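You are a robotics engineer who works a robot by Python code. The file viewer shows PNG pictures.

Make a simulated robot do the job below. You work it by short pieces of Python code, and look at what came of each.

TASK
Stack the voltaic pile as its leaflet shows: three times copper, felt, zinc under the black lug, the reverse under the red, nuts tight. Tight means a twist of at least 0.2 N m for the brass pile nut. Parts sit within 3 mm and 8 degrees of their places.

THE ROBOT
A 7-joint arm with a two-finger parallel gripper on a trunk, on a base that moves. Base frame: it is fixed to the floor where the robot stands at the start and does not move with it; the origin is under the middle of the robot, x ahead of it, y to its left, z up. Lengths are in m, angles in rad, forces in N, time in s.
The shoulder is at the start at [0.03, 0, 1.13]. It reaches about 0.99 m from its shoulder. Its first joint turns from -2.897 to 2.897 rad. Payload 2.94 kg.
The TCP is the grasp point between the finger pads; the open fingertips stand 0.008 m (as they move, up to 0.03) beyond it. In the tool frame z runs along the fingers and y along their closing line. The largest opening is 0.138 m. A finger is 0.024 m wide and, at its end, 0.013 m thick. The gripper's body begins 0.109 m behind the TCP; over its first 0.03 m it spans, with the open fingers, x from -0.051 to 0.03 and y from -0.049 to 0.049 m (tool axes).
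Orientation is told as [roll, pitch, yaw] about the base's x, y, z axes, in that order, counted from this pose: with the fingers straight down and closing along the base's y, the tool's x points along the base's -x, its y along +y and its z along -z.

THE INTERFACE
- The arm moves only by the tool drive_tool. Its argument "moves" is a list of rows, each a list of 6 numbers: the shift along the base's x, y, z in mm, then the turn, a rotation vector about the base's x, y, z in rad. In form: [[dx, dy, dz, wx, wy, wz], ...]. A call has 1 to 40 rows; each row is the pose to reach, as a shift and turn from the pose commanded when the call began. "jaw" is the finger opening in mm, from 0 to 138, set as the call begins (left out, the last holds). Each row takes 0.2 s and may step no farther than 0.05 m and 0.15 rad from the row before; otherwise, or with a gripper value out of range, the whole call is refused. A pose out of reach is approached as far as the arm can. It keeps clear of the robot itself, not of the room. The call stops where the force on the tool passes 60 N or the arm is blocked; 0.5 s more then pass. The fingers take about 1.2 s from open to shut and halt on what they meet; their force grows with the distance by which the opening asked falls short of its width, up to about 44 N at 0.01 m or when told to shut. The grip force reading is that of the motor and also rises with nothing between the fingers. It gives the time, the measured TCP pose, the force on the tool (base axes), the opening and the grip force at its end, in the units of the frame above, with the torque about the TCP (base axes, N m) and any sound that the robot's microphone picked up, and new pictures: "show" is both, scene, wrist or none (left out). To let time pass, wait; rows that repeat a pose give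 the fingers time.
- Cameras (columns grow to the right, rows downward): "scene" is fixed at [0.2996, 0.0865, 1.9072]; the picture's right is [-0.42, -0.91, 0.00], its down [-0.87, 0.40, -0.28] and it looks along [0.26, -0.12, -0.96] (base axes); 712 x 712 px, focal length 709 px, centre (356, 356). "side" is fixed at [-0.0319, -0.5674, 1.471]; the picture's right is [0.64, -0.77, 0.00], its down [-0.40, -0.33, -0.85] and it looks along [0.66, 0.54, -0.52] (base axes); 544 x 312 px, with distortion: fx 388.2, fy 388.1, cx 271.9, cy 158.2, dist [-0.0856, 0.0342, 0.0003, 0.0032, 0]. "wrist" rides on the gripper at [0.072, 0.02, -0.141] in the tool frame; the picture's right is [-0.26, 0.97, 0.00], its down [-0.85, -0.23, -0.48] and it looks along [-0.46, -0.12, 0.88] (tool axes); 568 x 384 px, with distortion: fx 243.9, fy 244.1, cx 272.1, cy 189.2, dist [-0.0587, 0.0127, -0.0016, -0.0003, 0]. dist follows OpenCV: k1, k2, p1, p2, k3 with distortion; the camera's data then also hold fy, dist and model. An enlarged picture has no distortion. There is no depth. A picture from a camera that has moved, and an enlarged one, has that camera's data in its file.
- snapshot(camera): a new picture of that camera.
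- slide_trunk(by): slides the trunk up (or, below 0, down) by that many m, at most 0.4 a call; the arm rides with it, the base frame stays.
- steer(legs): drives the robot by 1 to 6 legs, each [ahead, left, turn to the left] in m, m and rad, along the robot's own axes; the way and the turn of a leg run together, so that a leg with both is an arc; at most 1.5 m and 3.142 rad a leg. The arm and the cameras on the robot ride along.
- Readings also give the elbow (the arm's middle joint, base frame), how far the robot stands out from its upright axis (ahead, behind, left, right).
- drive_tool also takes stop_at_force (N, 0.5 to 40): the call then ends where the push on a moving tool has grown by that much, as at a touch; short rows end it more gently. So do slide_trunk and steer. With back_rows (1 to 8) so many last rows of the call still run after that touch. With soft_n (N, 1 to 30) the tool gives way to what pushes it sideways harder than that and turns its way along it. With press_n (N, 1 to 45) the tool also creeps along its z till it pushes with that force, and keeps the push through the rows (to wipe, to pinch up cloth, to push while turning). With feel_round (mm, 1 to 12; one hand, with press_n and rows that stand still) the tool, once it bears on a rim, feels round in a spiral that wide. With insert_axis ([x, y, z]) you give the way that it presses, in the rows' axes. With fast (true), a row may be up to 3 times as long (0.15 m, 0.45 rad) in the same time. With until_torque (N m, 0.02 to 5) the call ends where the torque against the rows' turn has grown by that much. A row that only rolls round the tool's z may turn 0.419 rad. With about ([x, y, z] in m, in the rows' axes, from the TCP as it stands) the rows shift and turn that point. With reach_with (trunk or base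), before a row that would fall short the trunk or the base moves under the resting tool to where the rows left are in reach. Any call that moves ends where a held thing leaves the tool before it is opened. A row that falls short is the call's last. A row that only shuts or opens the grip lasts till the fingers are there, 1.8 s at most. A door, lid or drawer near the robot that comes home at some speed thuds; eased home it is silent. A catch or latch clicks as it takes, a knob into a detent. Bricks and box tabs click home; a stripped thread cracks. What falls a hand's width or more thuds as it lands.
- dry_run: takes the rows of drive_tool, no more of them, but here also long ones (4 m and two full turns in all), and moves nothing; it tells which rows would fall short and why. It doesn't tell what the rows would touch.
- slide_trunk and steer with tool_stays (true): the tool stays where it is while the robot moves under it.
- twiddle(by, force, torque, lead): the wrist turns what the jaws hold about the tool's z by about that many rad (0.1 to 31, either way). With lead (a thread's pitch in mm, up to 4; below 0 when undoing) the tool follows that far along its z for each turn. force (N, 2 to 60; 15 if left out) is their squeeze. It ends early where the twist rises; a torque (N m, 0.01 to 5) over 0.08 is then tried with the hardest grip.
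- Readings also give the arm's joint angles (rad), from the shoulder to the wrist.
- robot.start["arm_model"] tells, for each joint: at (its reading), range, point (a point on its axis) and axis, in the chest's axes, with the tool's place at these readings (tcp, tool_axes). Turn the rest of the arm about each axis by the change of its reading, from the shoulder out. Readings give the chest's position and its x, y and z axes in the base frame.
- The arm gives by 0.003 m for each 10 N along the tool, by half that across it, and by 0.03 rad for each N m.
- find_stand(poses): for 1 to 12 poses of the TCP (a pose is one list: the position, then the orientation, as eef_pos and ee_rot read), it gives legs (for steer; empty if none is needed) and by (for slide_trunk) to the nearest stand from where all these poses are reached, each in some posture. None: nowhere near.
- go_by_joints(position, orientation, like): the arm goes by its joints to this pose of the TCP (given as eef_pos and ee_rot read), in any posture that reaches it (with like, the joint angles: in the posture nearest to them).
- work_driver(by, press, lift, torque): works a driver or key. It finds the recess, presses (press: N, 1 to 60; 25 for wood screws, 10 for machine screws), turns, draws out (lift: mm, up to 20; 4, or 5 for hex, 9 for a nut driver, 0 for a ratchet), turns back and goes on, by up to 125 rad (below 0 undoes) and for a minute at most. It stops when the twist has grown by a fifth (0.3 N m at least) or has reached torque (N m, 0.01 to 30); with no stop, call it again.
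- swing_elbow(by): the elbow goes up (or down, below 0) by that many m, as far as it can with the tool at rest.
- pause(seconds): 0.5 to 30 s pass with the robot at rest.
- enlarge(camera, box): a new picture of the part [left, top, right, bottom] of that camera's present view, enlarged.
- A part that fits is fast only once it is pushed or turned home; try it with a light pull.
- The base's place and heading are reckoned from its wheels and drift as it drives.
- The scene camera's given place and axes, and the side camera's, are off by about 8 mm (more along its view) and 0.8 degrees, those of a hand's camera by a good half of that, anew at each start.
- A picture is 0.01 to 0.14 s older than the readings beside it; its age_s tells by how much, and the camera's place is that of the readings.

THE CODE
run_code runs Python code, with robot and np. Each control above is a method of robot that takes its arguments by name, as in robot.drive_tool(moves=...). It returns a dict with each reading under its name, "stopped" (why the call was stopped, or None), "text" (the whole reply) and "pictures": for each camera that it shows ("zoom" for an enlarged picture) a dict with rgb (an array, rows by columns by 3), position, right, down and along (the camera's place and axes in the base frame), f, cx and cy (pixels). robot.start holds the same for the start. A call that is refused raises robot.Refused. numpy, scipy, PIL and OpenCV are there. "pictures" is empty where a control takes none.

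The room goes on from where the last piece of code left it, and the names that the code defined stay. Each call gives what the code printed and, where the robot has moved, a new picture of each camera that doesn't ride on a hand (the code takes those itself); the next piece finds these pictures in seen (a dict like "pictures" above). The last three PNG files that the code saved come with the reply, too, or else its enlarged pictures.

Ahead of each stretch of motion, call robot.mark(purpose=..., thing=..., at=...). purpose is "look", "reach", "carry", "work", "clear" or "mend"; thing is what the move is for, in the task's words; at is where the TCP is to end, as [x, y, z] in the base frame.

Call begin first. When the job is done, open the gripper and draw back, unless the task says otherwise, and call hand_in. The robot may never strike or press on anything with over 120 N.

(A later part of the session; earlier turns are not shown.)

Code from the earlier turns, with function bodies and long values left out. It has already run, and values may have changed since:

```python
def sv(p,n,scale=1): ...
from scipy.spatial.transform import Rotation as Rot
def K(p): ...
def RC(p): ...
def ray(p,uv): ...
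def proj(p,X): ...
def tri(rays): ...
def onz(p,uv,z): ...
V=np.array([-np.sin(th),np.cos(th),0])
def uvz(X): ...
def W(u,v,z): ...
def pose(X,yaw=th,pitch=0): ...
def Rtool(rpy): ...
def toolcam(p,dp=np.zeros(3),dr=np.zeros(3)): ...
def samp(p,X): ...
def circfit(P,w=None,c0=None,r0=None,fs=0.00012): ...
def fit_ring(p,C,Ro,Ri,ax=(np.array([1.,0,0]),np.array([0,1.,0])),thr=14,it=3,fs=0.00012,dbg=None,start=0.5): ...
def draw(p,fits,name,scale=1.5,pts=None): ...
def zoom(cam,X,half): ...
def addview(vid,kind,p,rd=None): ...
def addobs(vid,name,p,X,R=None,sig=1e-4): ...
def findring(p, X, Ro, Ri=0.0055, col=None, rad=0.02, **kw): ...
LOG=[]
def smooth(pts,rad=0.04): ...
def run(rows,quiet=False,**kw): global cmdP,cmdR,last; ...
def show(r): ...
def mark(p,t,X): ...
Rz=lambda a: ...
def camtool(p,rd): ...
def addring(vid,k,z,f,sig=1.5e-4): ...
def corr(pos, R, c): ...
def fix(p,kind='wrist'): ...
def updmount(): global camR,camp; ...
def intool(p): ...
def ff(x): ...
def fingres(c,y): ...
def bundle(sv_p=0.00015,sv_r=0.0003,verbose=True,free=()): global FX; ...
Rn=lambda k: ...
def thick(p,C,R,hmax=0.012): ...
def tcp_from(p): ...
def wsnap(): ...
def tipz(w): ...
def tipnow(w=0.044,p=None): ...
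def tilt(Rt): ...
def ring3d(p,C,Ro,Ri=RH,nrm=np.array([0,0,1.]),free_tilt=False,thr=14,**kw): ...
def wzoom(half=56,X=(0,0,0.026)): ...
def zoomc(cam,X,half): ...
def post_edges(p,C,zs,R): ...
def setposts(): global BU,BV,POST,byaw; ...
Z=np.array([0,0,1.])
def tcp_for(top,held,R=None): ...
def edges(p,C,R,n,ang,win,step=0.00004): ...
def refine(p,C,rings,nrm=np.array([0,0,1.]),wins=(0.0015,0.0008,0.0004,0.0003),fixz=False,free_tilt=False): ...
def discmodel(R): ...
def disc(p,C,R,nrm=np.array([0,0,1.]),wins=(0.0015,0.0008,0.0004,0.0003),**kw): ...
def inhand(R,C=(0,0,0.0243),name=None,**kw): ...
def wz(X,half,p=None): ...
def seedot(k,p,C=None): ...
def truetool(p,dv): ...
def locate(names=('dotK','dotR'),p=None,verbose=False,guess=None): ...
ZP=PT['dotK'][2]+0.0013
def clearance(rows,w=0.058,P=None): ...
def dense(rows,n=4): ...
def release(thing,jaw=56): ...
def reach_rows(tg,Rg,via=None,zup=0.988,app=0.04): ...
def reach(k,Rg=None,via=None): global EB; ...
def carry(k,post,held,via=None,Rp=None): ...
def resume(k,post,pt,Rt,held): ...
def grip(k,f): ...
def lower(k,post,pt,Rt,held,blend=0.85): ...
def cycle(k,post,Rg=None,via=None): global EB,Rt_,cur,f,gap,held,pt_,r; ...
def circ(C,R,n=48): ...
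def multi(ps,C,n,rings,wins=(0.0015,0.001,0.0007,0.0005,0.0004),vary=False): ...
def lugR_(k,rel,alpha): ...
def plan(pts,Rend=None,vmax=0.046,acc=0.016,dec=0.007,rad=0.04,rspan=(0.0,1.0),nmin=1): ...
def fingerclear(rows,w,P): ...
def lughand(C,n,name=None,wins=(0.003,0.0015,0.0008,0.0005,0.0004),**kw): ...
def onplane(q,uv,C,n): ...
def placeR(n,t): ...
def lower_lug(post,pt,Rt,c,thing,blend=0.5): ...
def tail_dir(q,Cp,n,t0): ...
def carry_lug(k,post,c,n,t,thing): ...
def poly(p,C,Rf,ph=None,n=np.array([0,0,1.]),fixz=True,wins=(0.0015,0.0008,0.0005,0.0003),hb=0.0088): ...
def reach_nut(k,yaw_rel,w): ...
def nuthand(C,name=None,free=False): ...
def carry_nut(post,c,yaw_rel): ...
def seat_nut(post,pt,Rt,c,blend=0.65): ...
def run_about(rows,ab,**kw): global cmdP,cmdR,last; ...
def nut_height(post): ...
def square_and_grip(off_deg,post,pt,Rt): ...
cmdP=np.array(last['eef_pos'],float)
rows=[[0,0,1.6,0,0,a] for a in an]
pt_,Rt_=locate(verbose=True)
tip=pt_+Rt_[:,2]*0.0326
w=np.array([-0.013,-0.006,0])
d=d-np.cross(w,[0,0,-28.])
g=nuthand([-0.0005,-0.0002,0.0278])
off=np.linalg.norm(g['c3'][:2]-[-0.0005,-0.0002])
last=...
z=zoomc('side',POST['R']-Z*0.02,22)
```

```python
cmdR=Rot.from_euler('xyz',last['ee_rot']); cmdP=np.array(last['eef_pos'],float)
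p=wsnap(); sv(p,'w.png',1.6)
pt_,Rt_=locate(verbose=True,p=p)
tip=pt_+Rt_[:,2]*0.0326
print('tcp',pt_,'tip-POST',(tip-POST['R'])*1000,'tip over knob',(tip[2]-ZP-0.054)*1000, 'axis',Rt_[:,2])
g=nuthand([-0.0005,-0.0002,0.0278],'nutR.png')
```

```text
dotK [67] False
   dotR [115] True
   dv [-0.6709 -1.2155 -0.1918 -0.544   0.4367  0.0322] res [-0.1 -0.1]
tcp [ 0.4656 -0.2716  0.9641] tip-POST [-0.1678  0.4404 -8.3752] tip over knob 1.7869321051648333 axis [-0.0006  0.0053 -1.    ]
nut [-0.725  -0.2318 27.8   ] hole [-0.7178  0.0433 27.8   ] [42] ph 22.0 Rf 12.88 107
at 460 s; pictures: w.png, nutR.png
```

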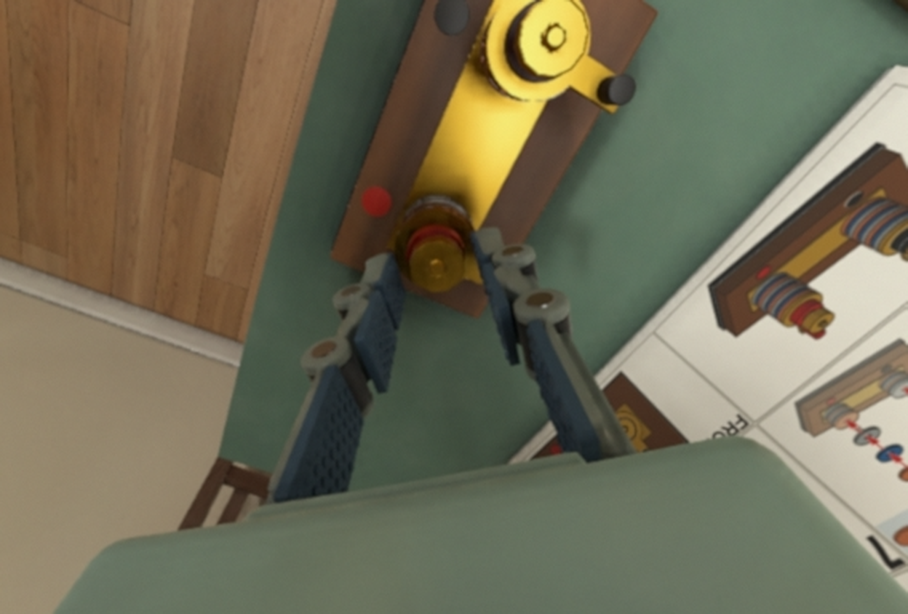

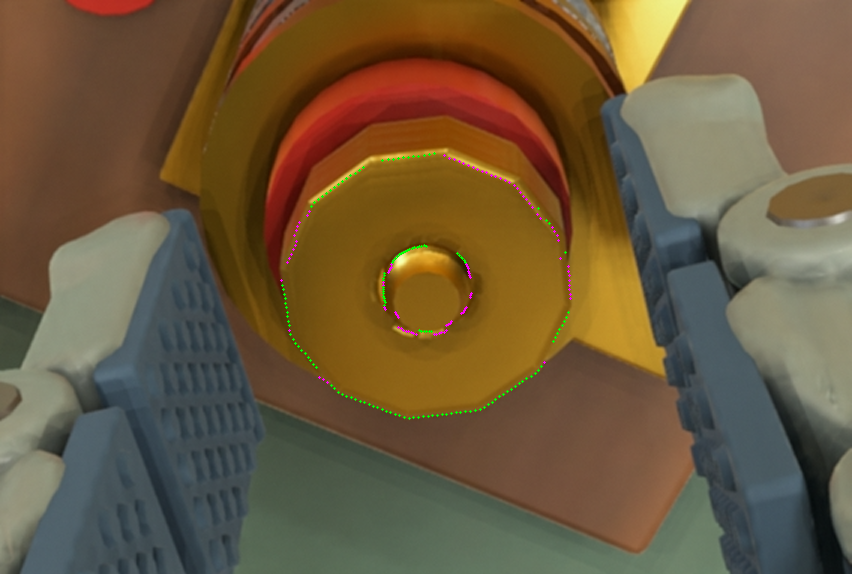

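```python
E=np.array([0.50,-0.04,1.11])
rows=plan([cmdP+Z*0.10,E],rad=0.05)
print(len(rows),np.round(rows[:6],1), clearance(dense(rows)))
d=robot.dry_run(moves=rows); print(d['text'])
if 'every row is in reach' in d['text']:
    mark('clear','brass pile nut',E)
    r=run(rows,jaw=80)
    z=zoomc('scene',POST['K']-V*0.05-Z*0.03,62); sv(z,'sc.png',1.2)
    z=zoomc('side',(POST['K']+POST['R'])/2-Z*0.03,38); sv(z,'sd.png',2.0)
    print('K',nut_height('K'));print('R',nut_height('R'))
```

```text
13 [[  0.    0.    8.    0.    0.    0. ]
 [  0.    0.   30.9   0.    0.    0. ]
 [  0.3   2.   68.7   0.    0.    0. ]
 [  4.2  28.2 102.7   0.    0.    0. ]
 [ 10.4  70.7 113.9   0.    0.    0. ]
 [ 16.6 112.4 122.2   0.    0.    0. ]] (np.float64(0.1624), (0, 0))
every row is in reach
t=462.7 uvz=[0.4933 0.0877 1.1096] err_mm=[-0.6 -0.3 -0.4] rerr=[0. 0. 0.] F=[0.9, -0.2, -0.5] T=[0.03, 0.01, -0.01] w=0.0798 g=0.1 chest=1.1301 stop=None {"joints allow a turn about the tool's z of": [2.793, -3.316]}
K {'top far': -3.65, 'top far2': -3.6, 'body low': -12.45, 'body low2': -12.55}
R {'top far': -3.4, 'top far2': -3.1, 'body low': -12.15, 'body low2': -12.4}
at 463 s; pictures: scene, side, sc.png, sd.png
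```

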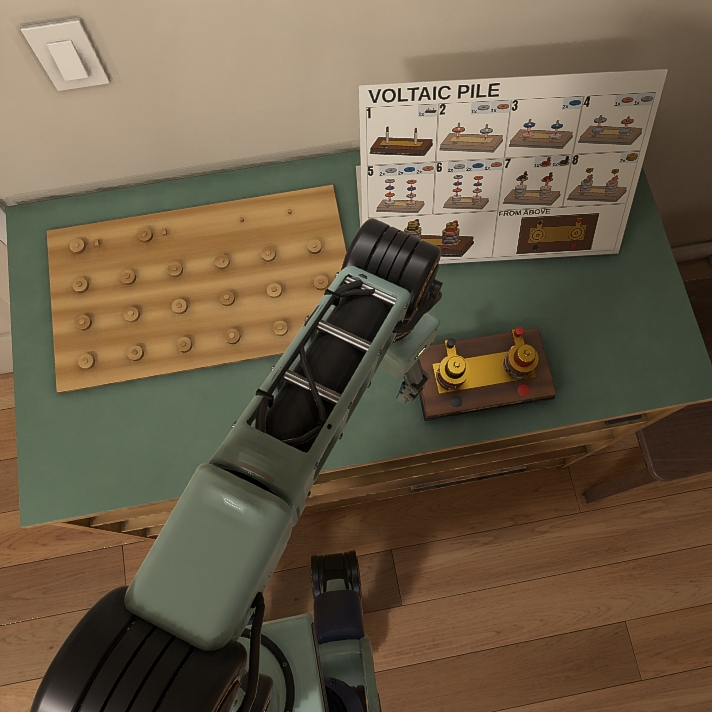

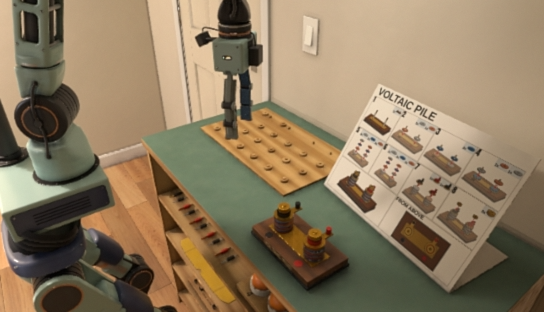

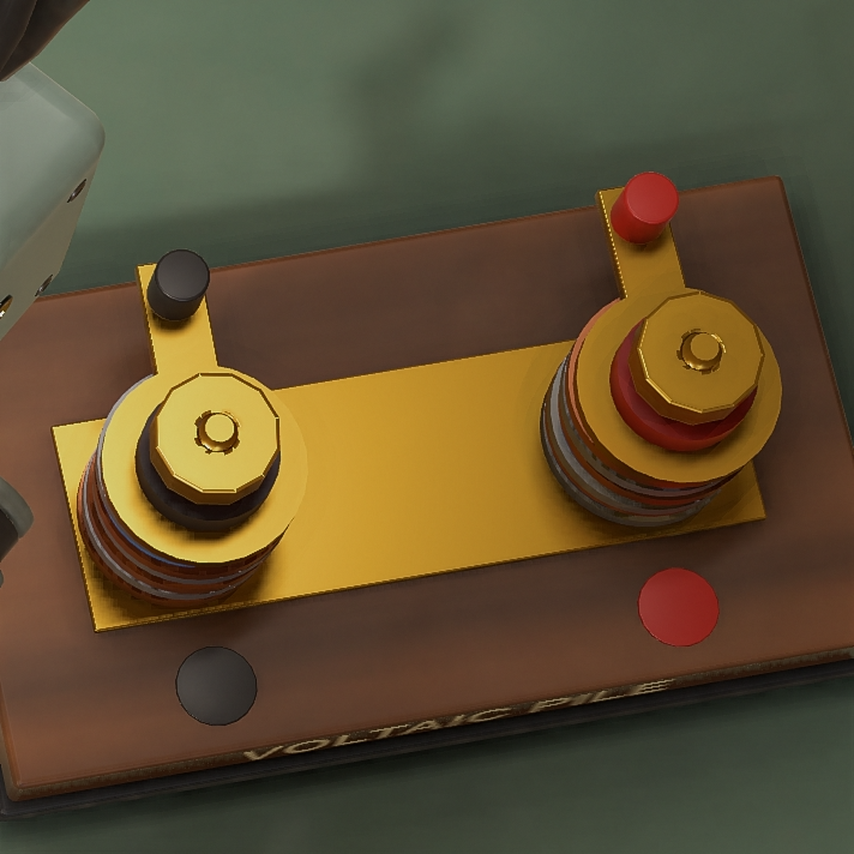

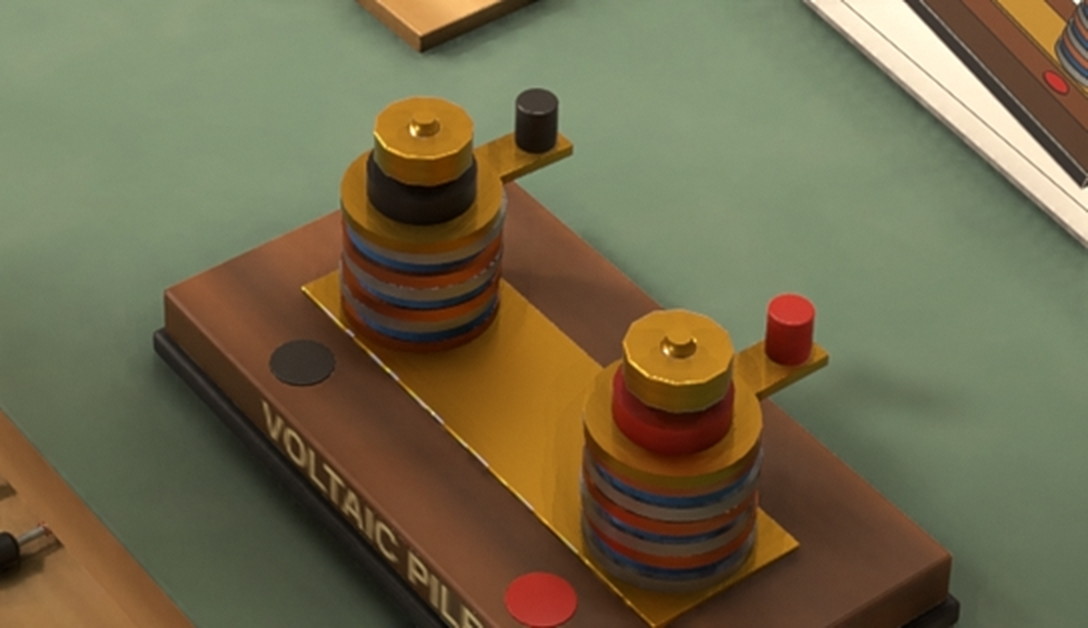

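```python
z=robot.enlarge(camera='scene',box=[490,160,640,310])['pictures']['zoom']; sv(z,'leaf.png',1.2)
z=robot.enlarge(camera='scene',box=[355,60,675,380])['pictures']['zoom']; sv(z,'leaf2.png',1.5)
z=zoomc('side',(POST['K']+POST['R'])/2-Z*0.035,27); sv(z,'sd.png',2.2)
```

```text
at 463 s; pictures: leaf.png, leaf2.png, sd.png
```

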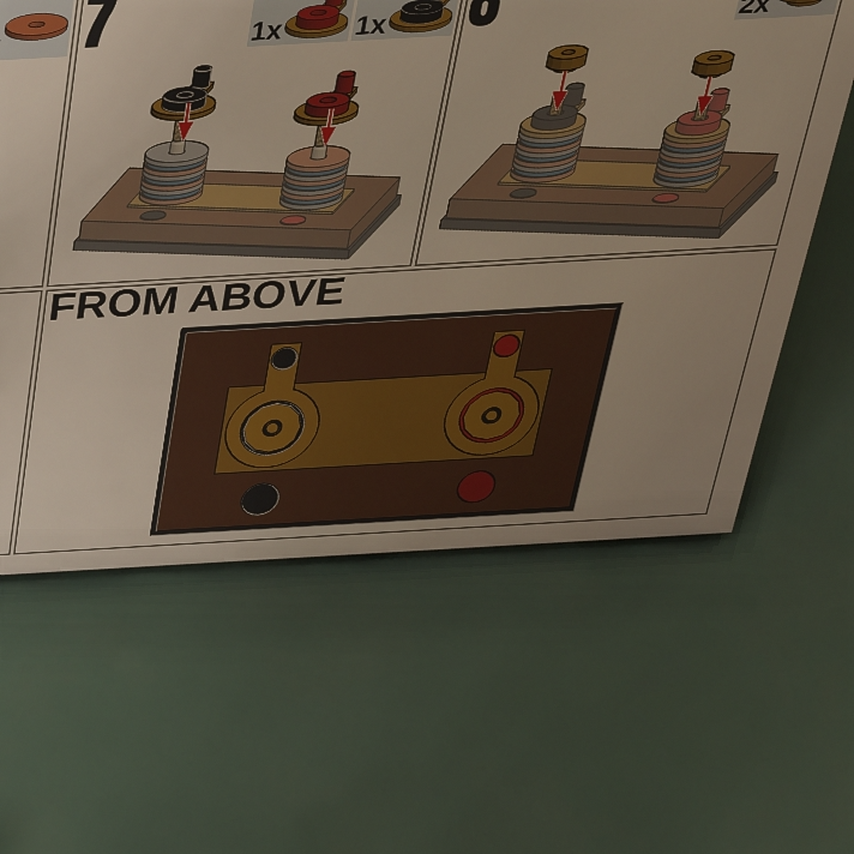

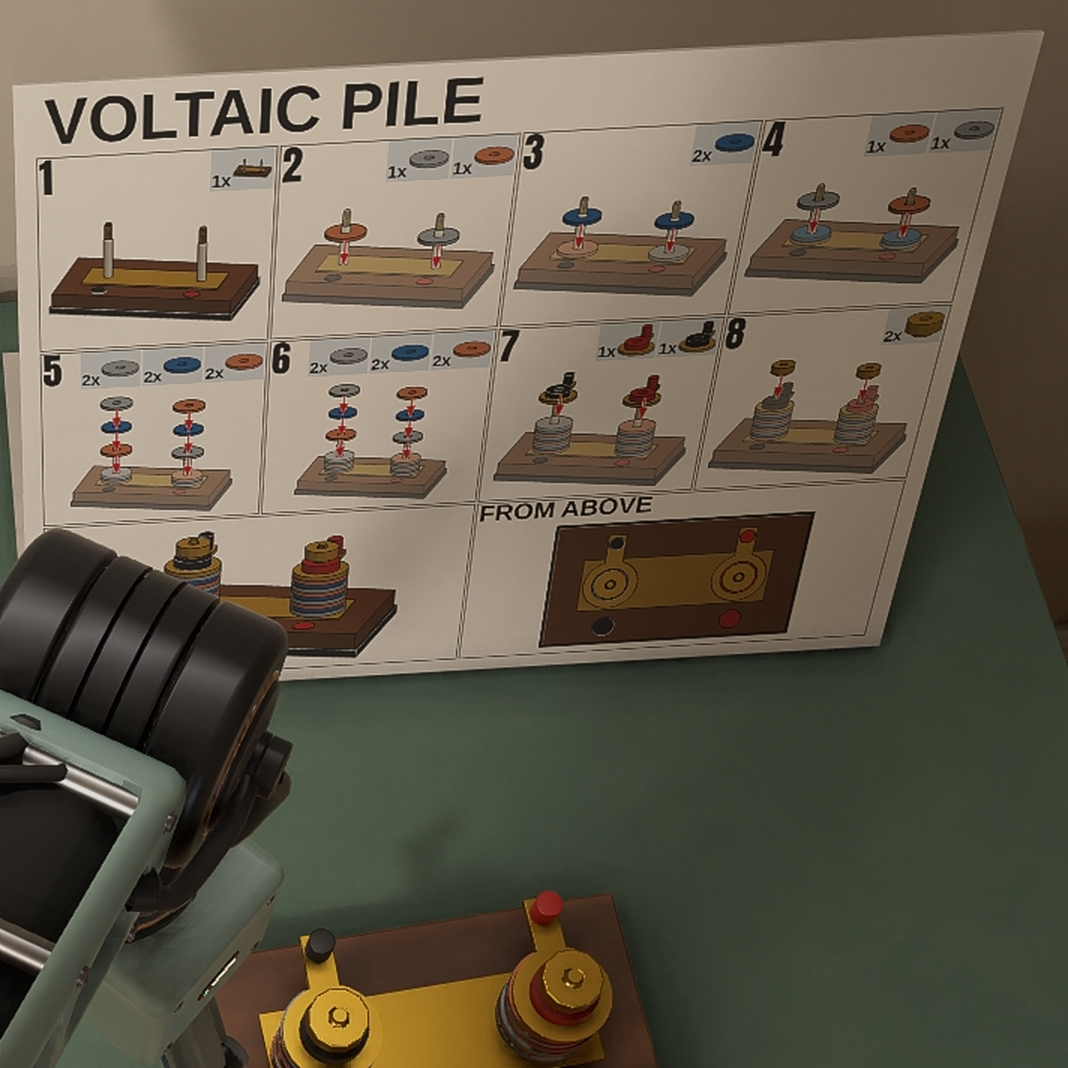

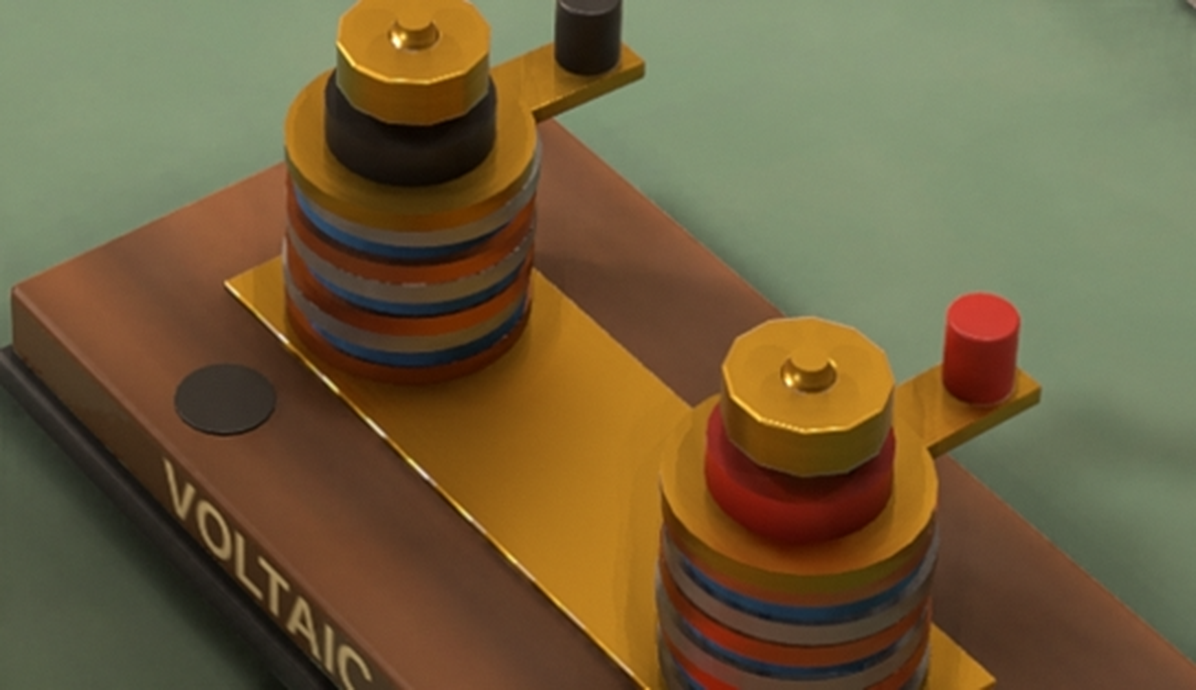

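Request:
hand_in()

```text
Handed in.
```

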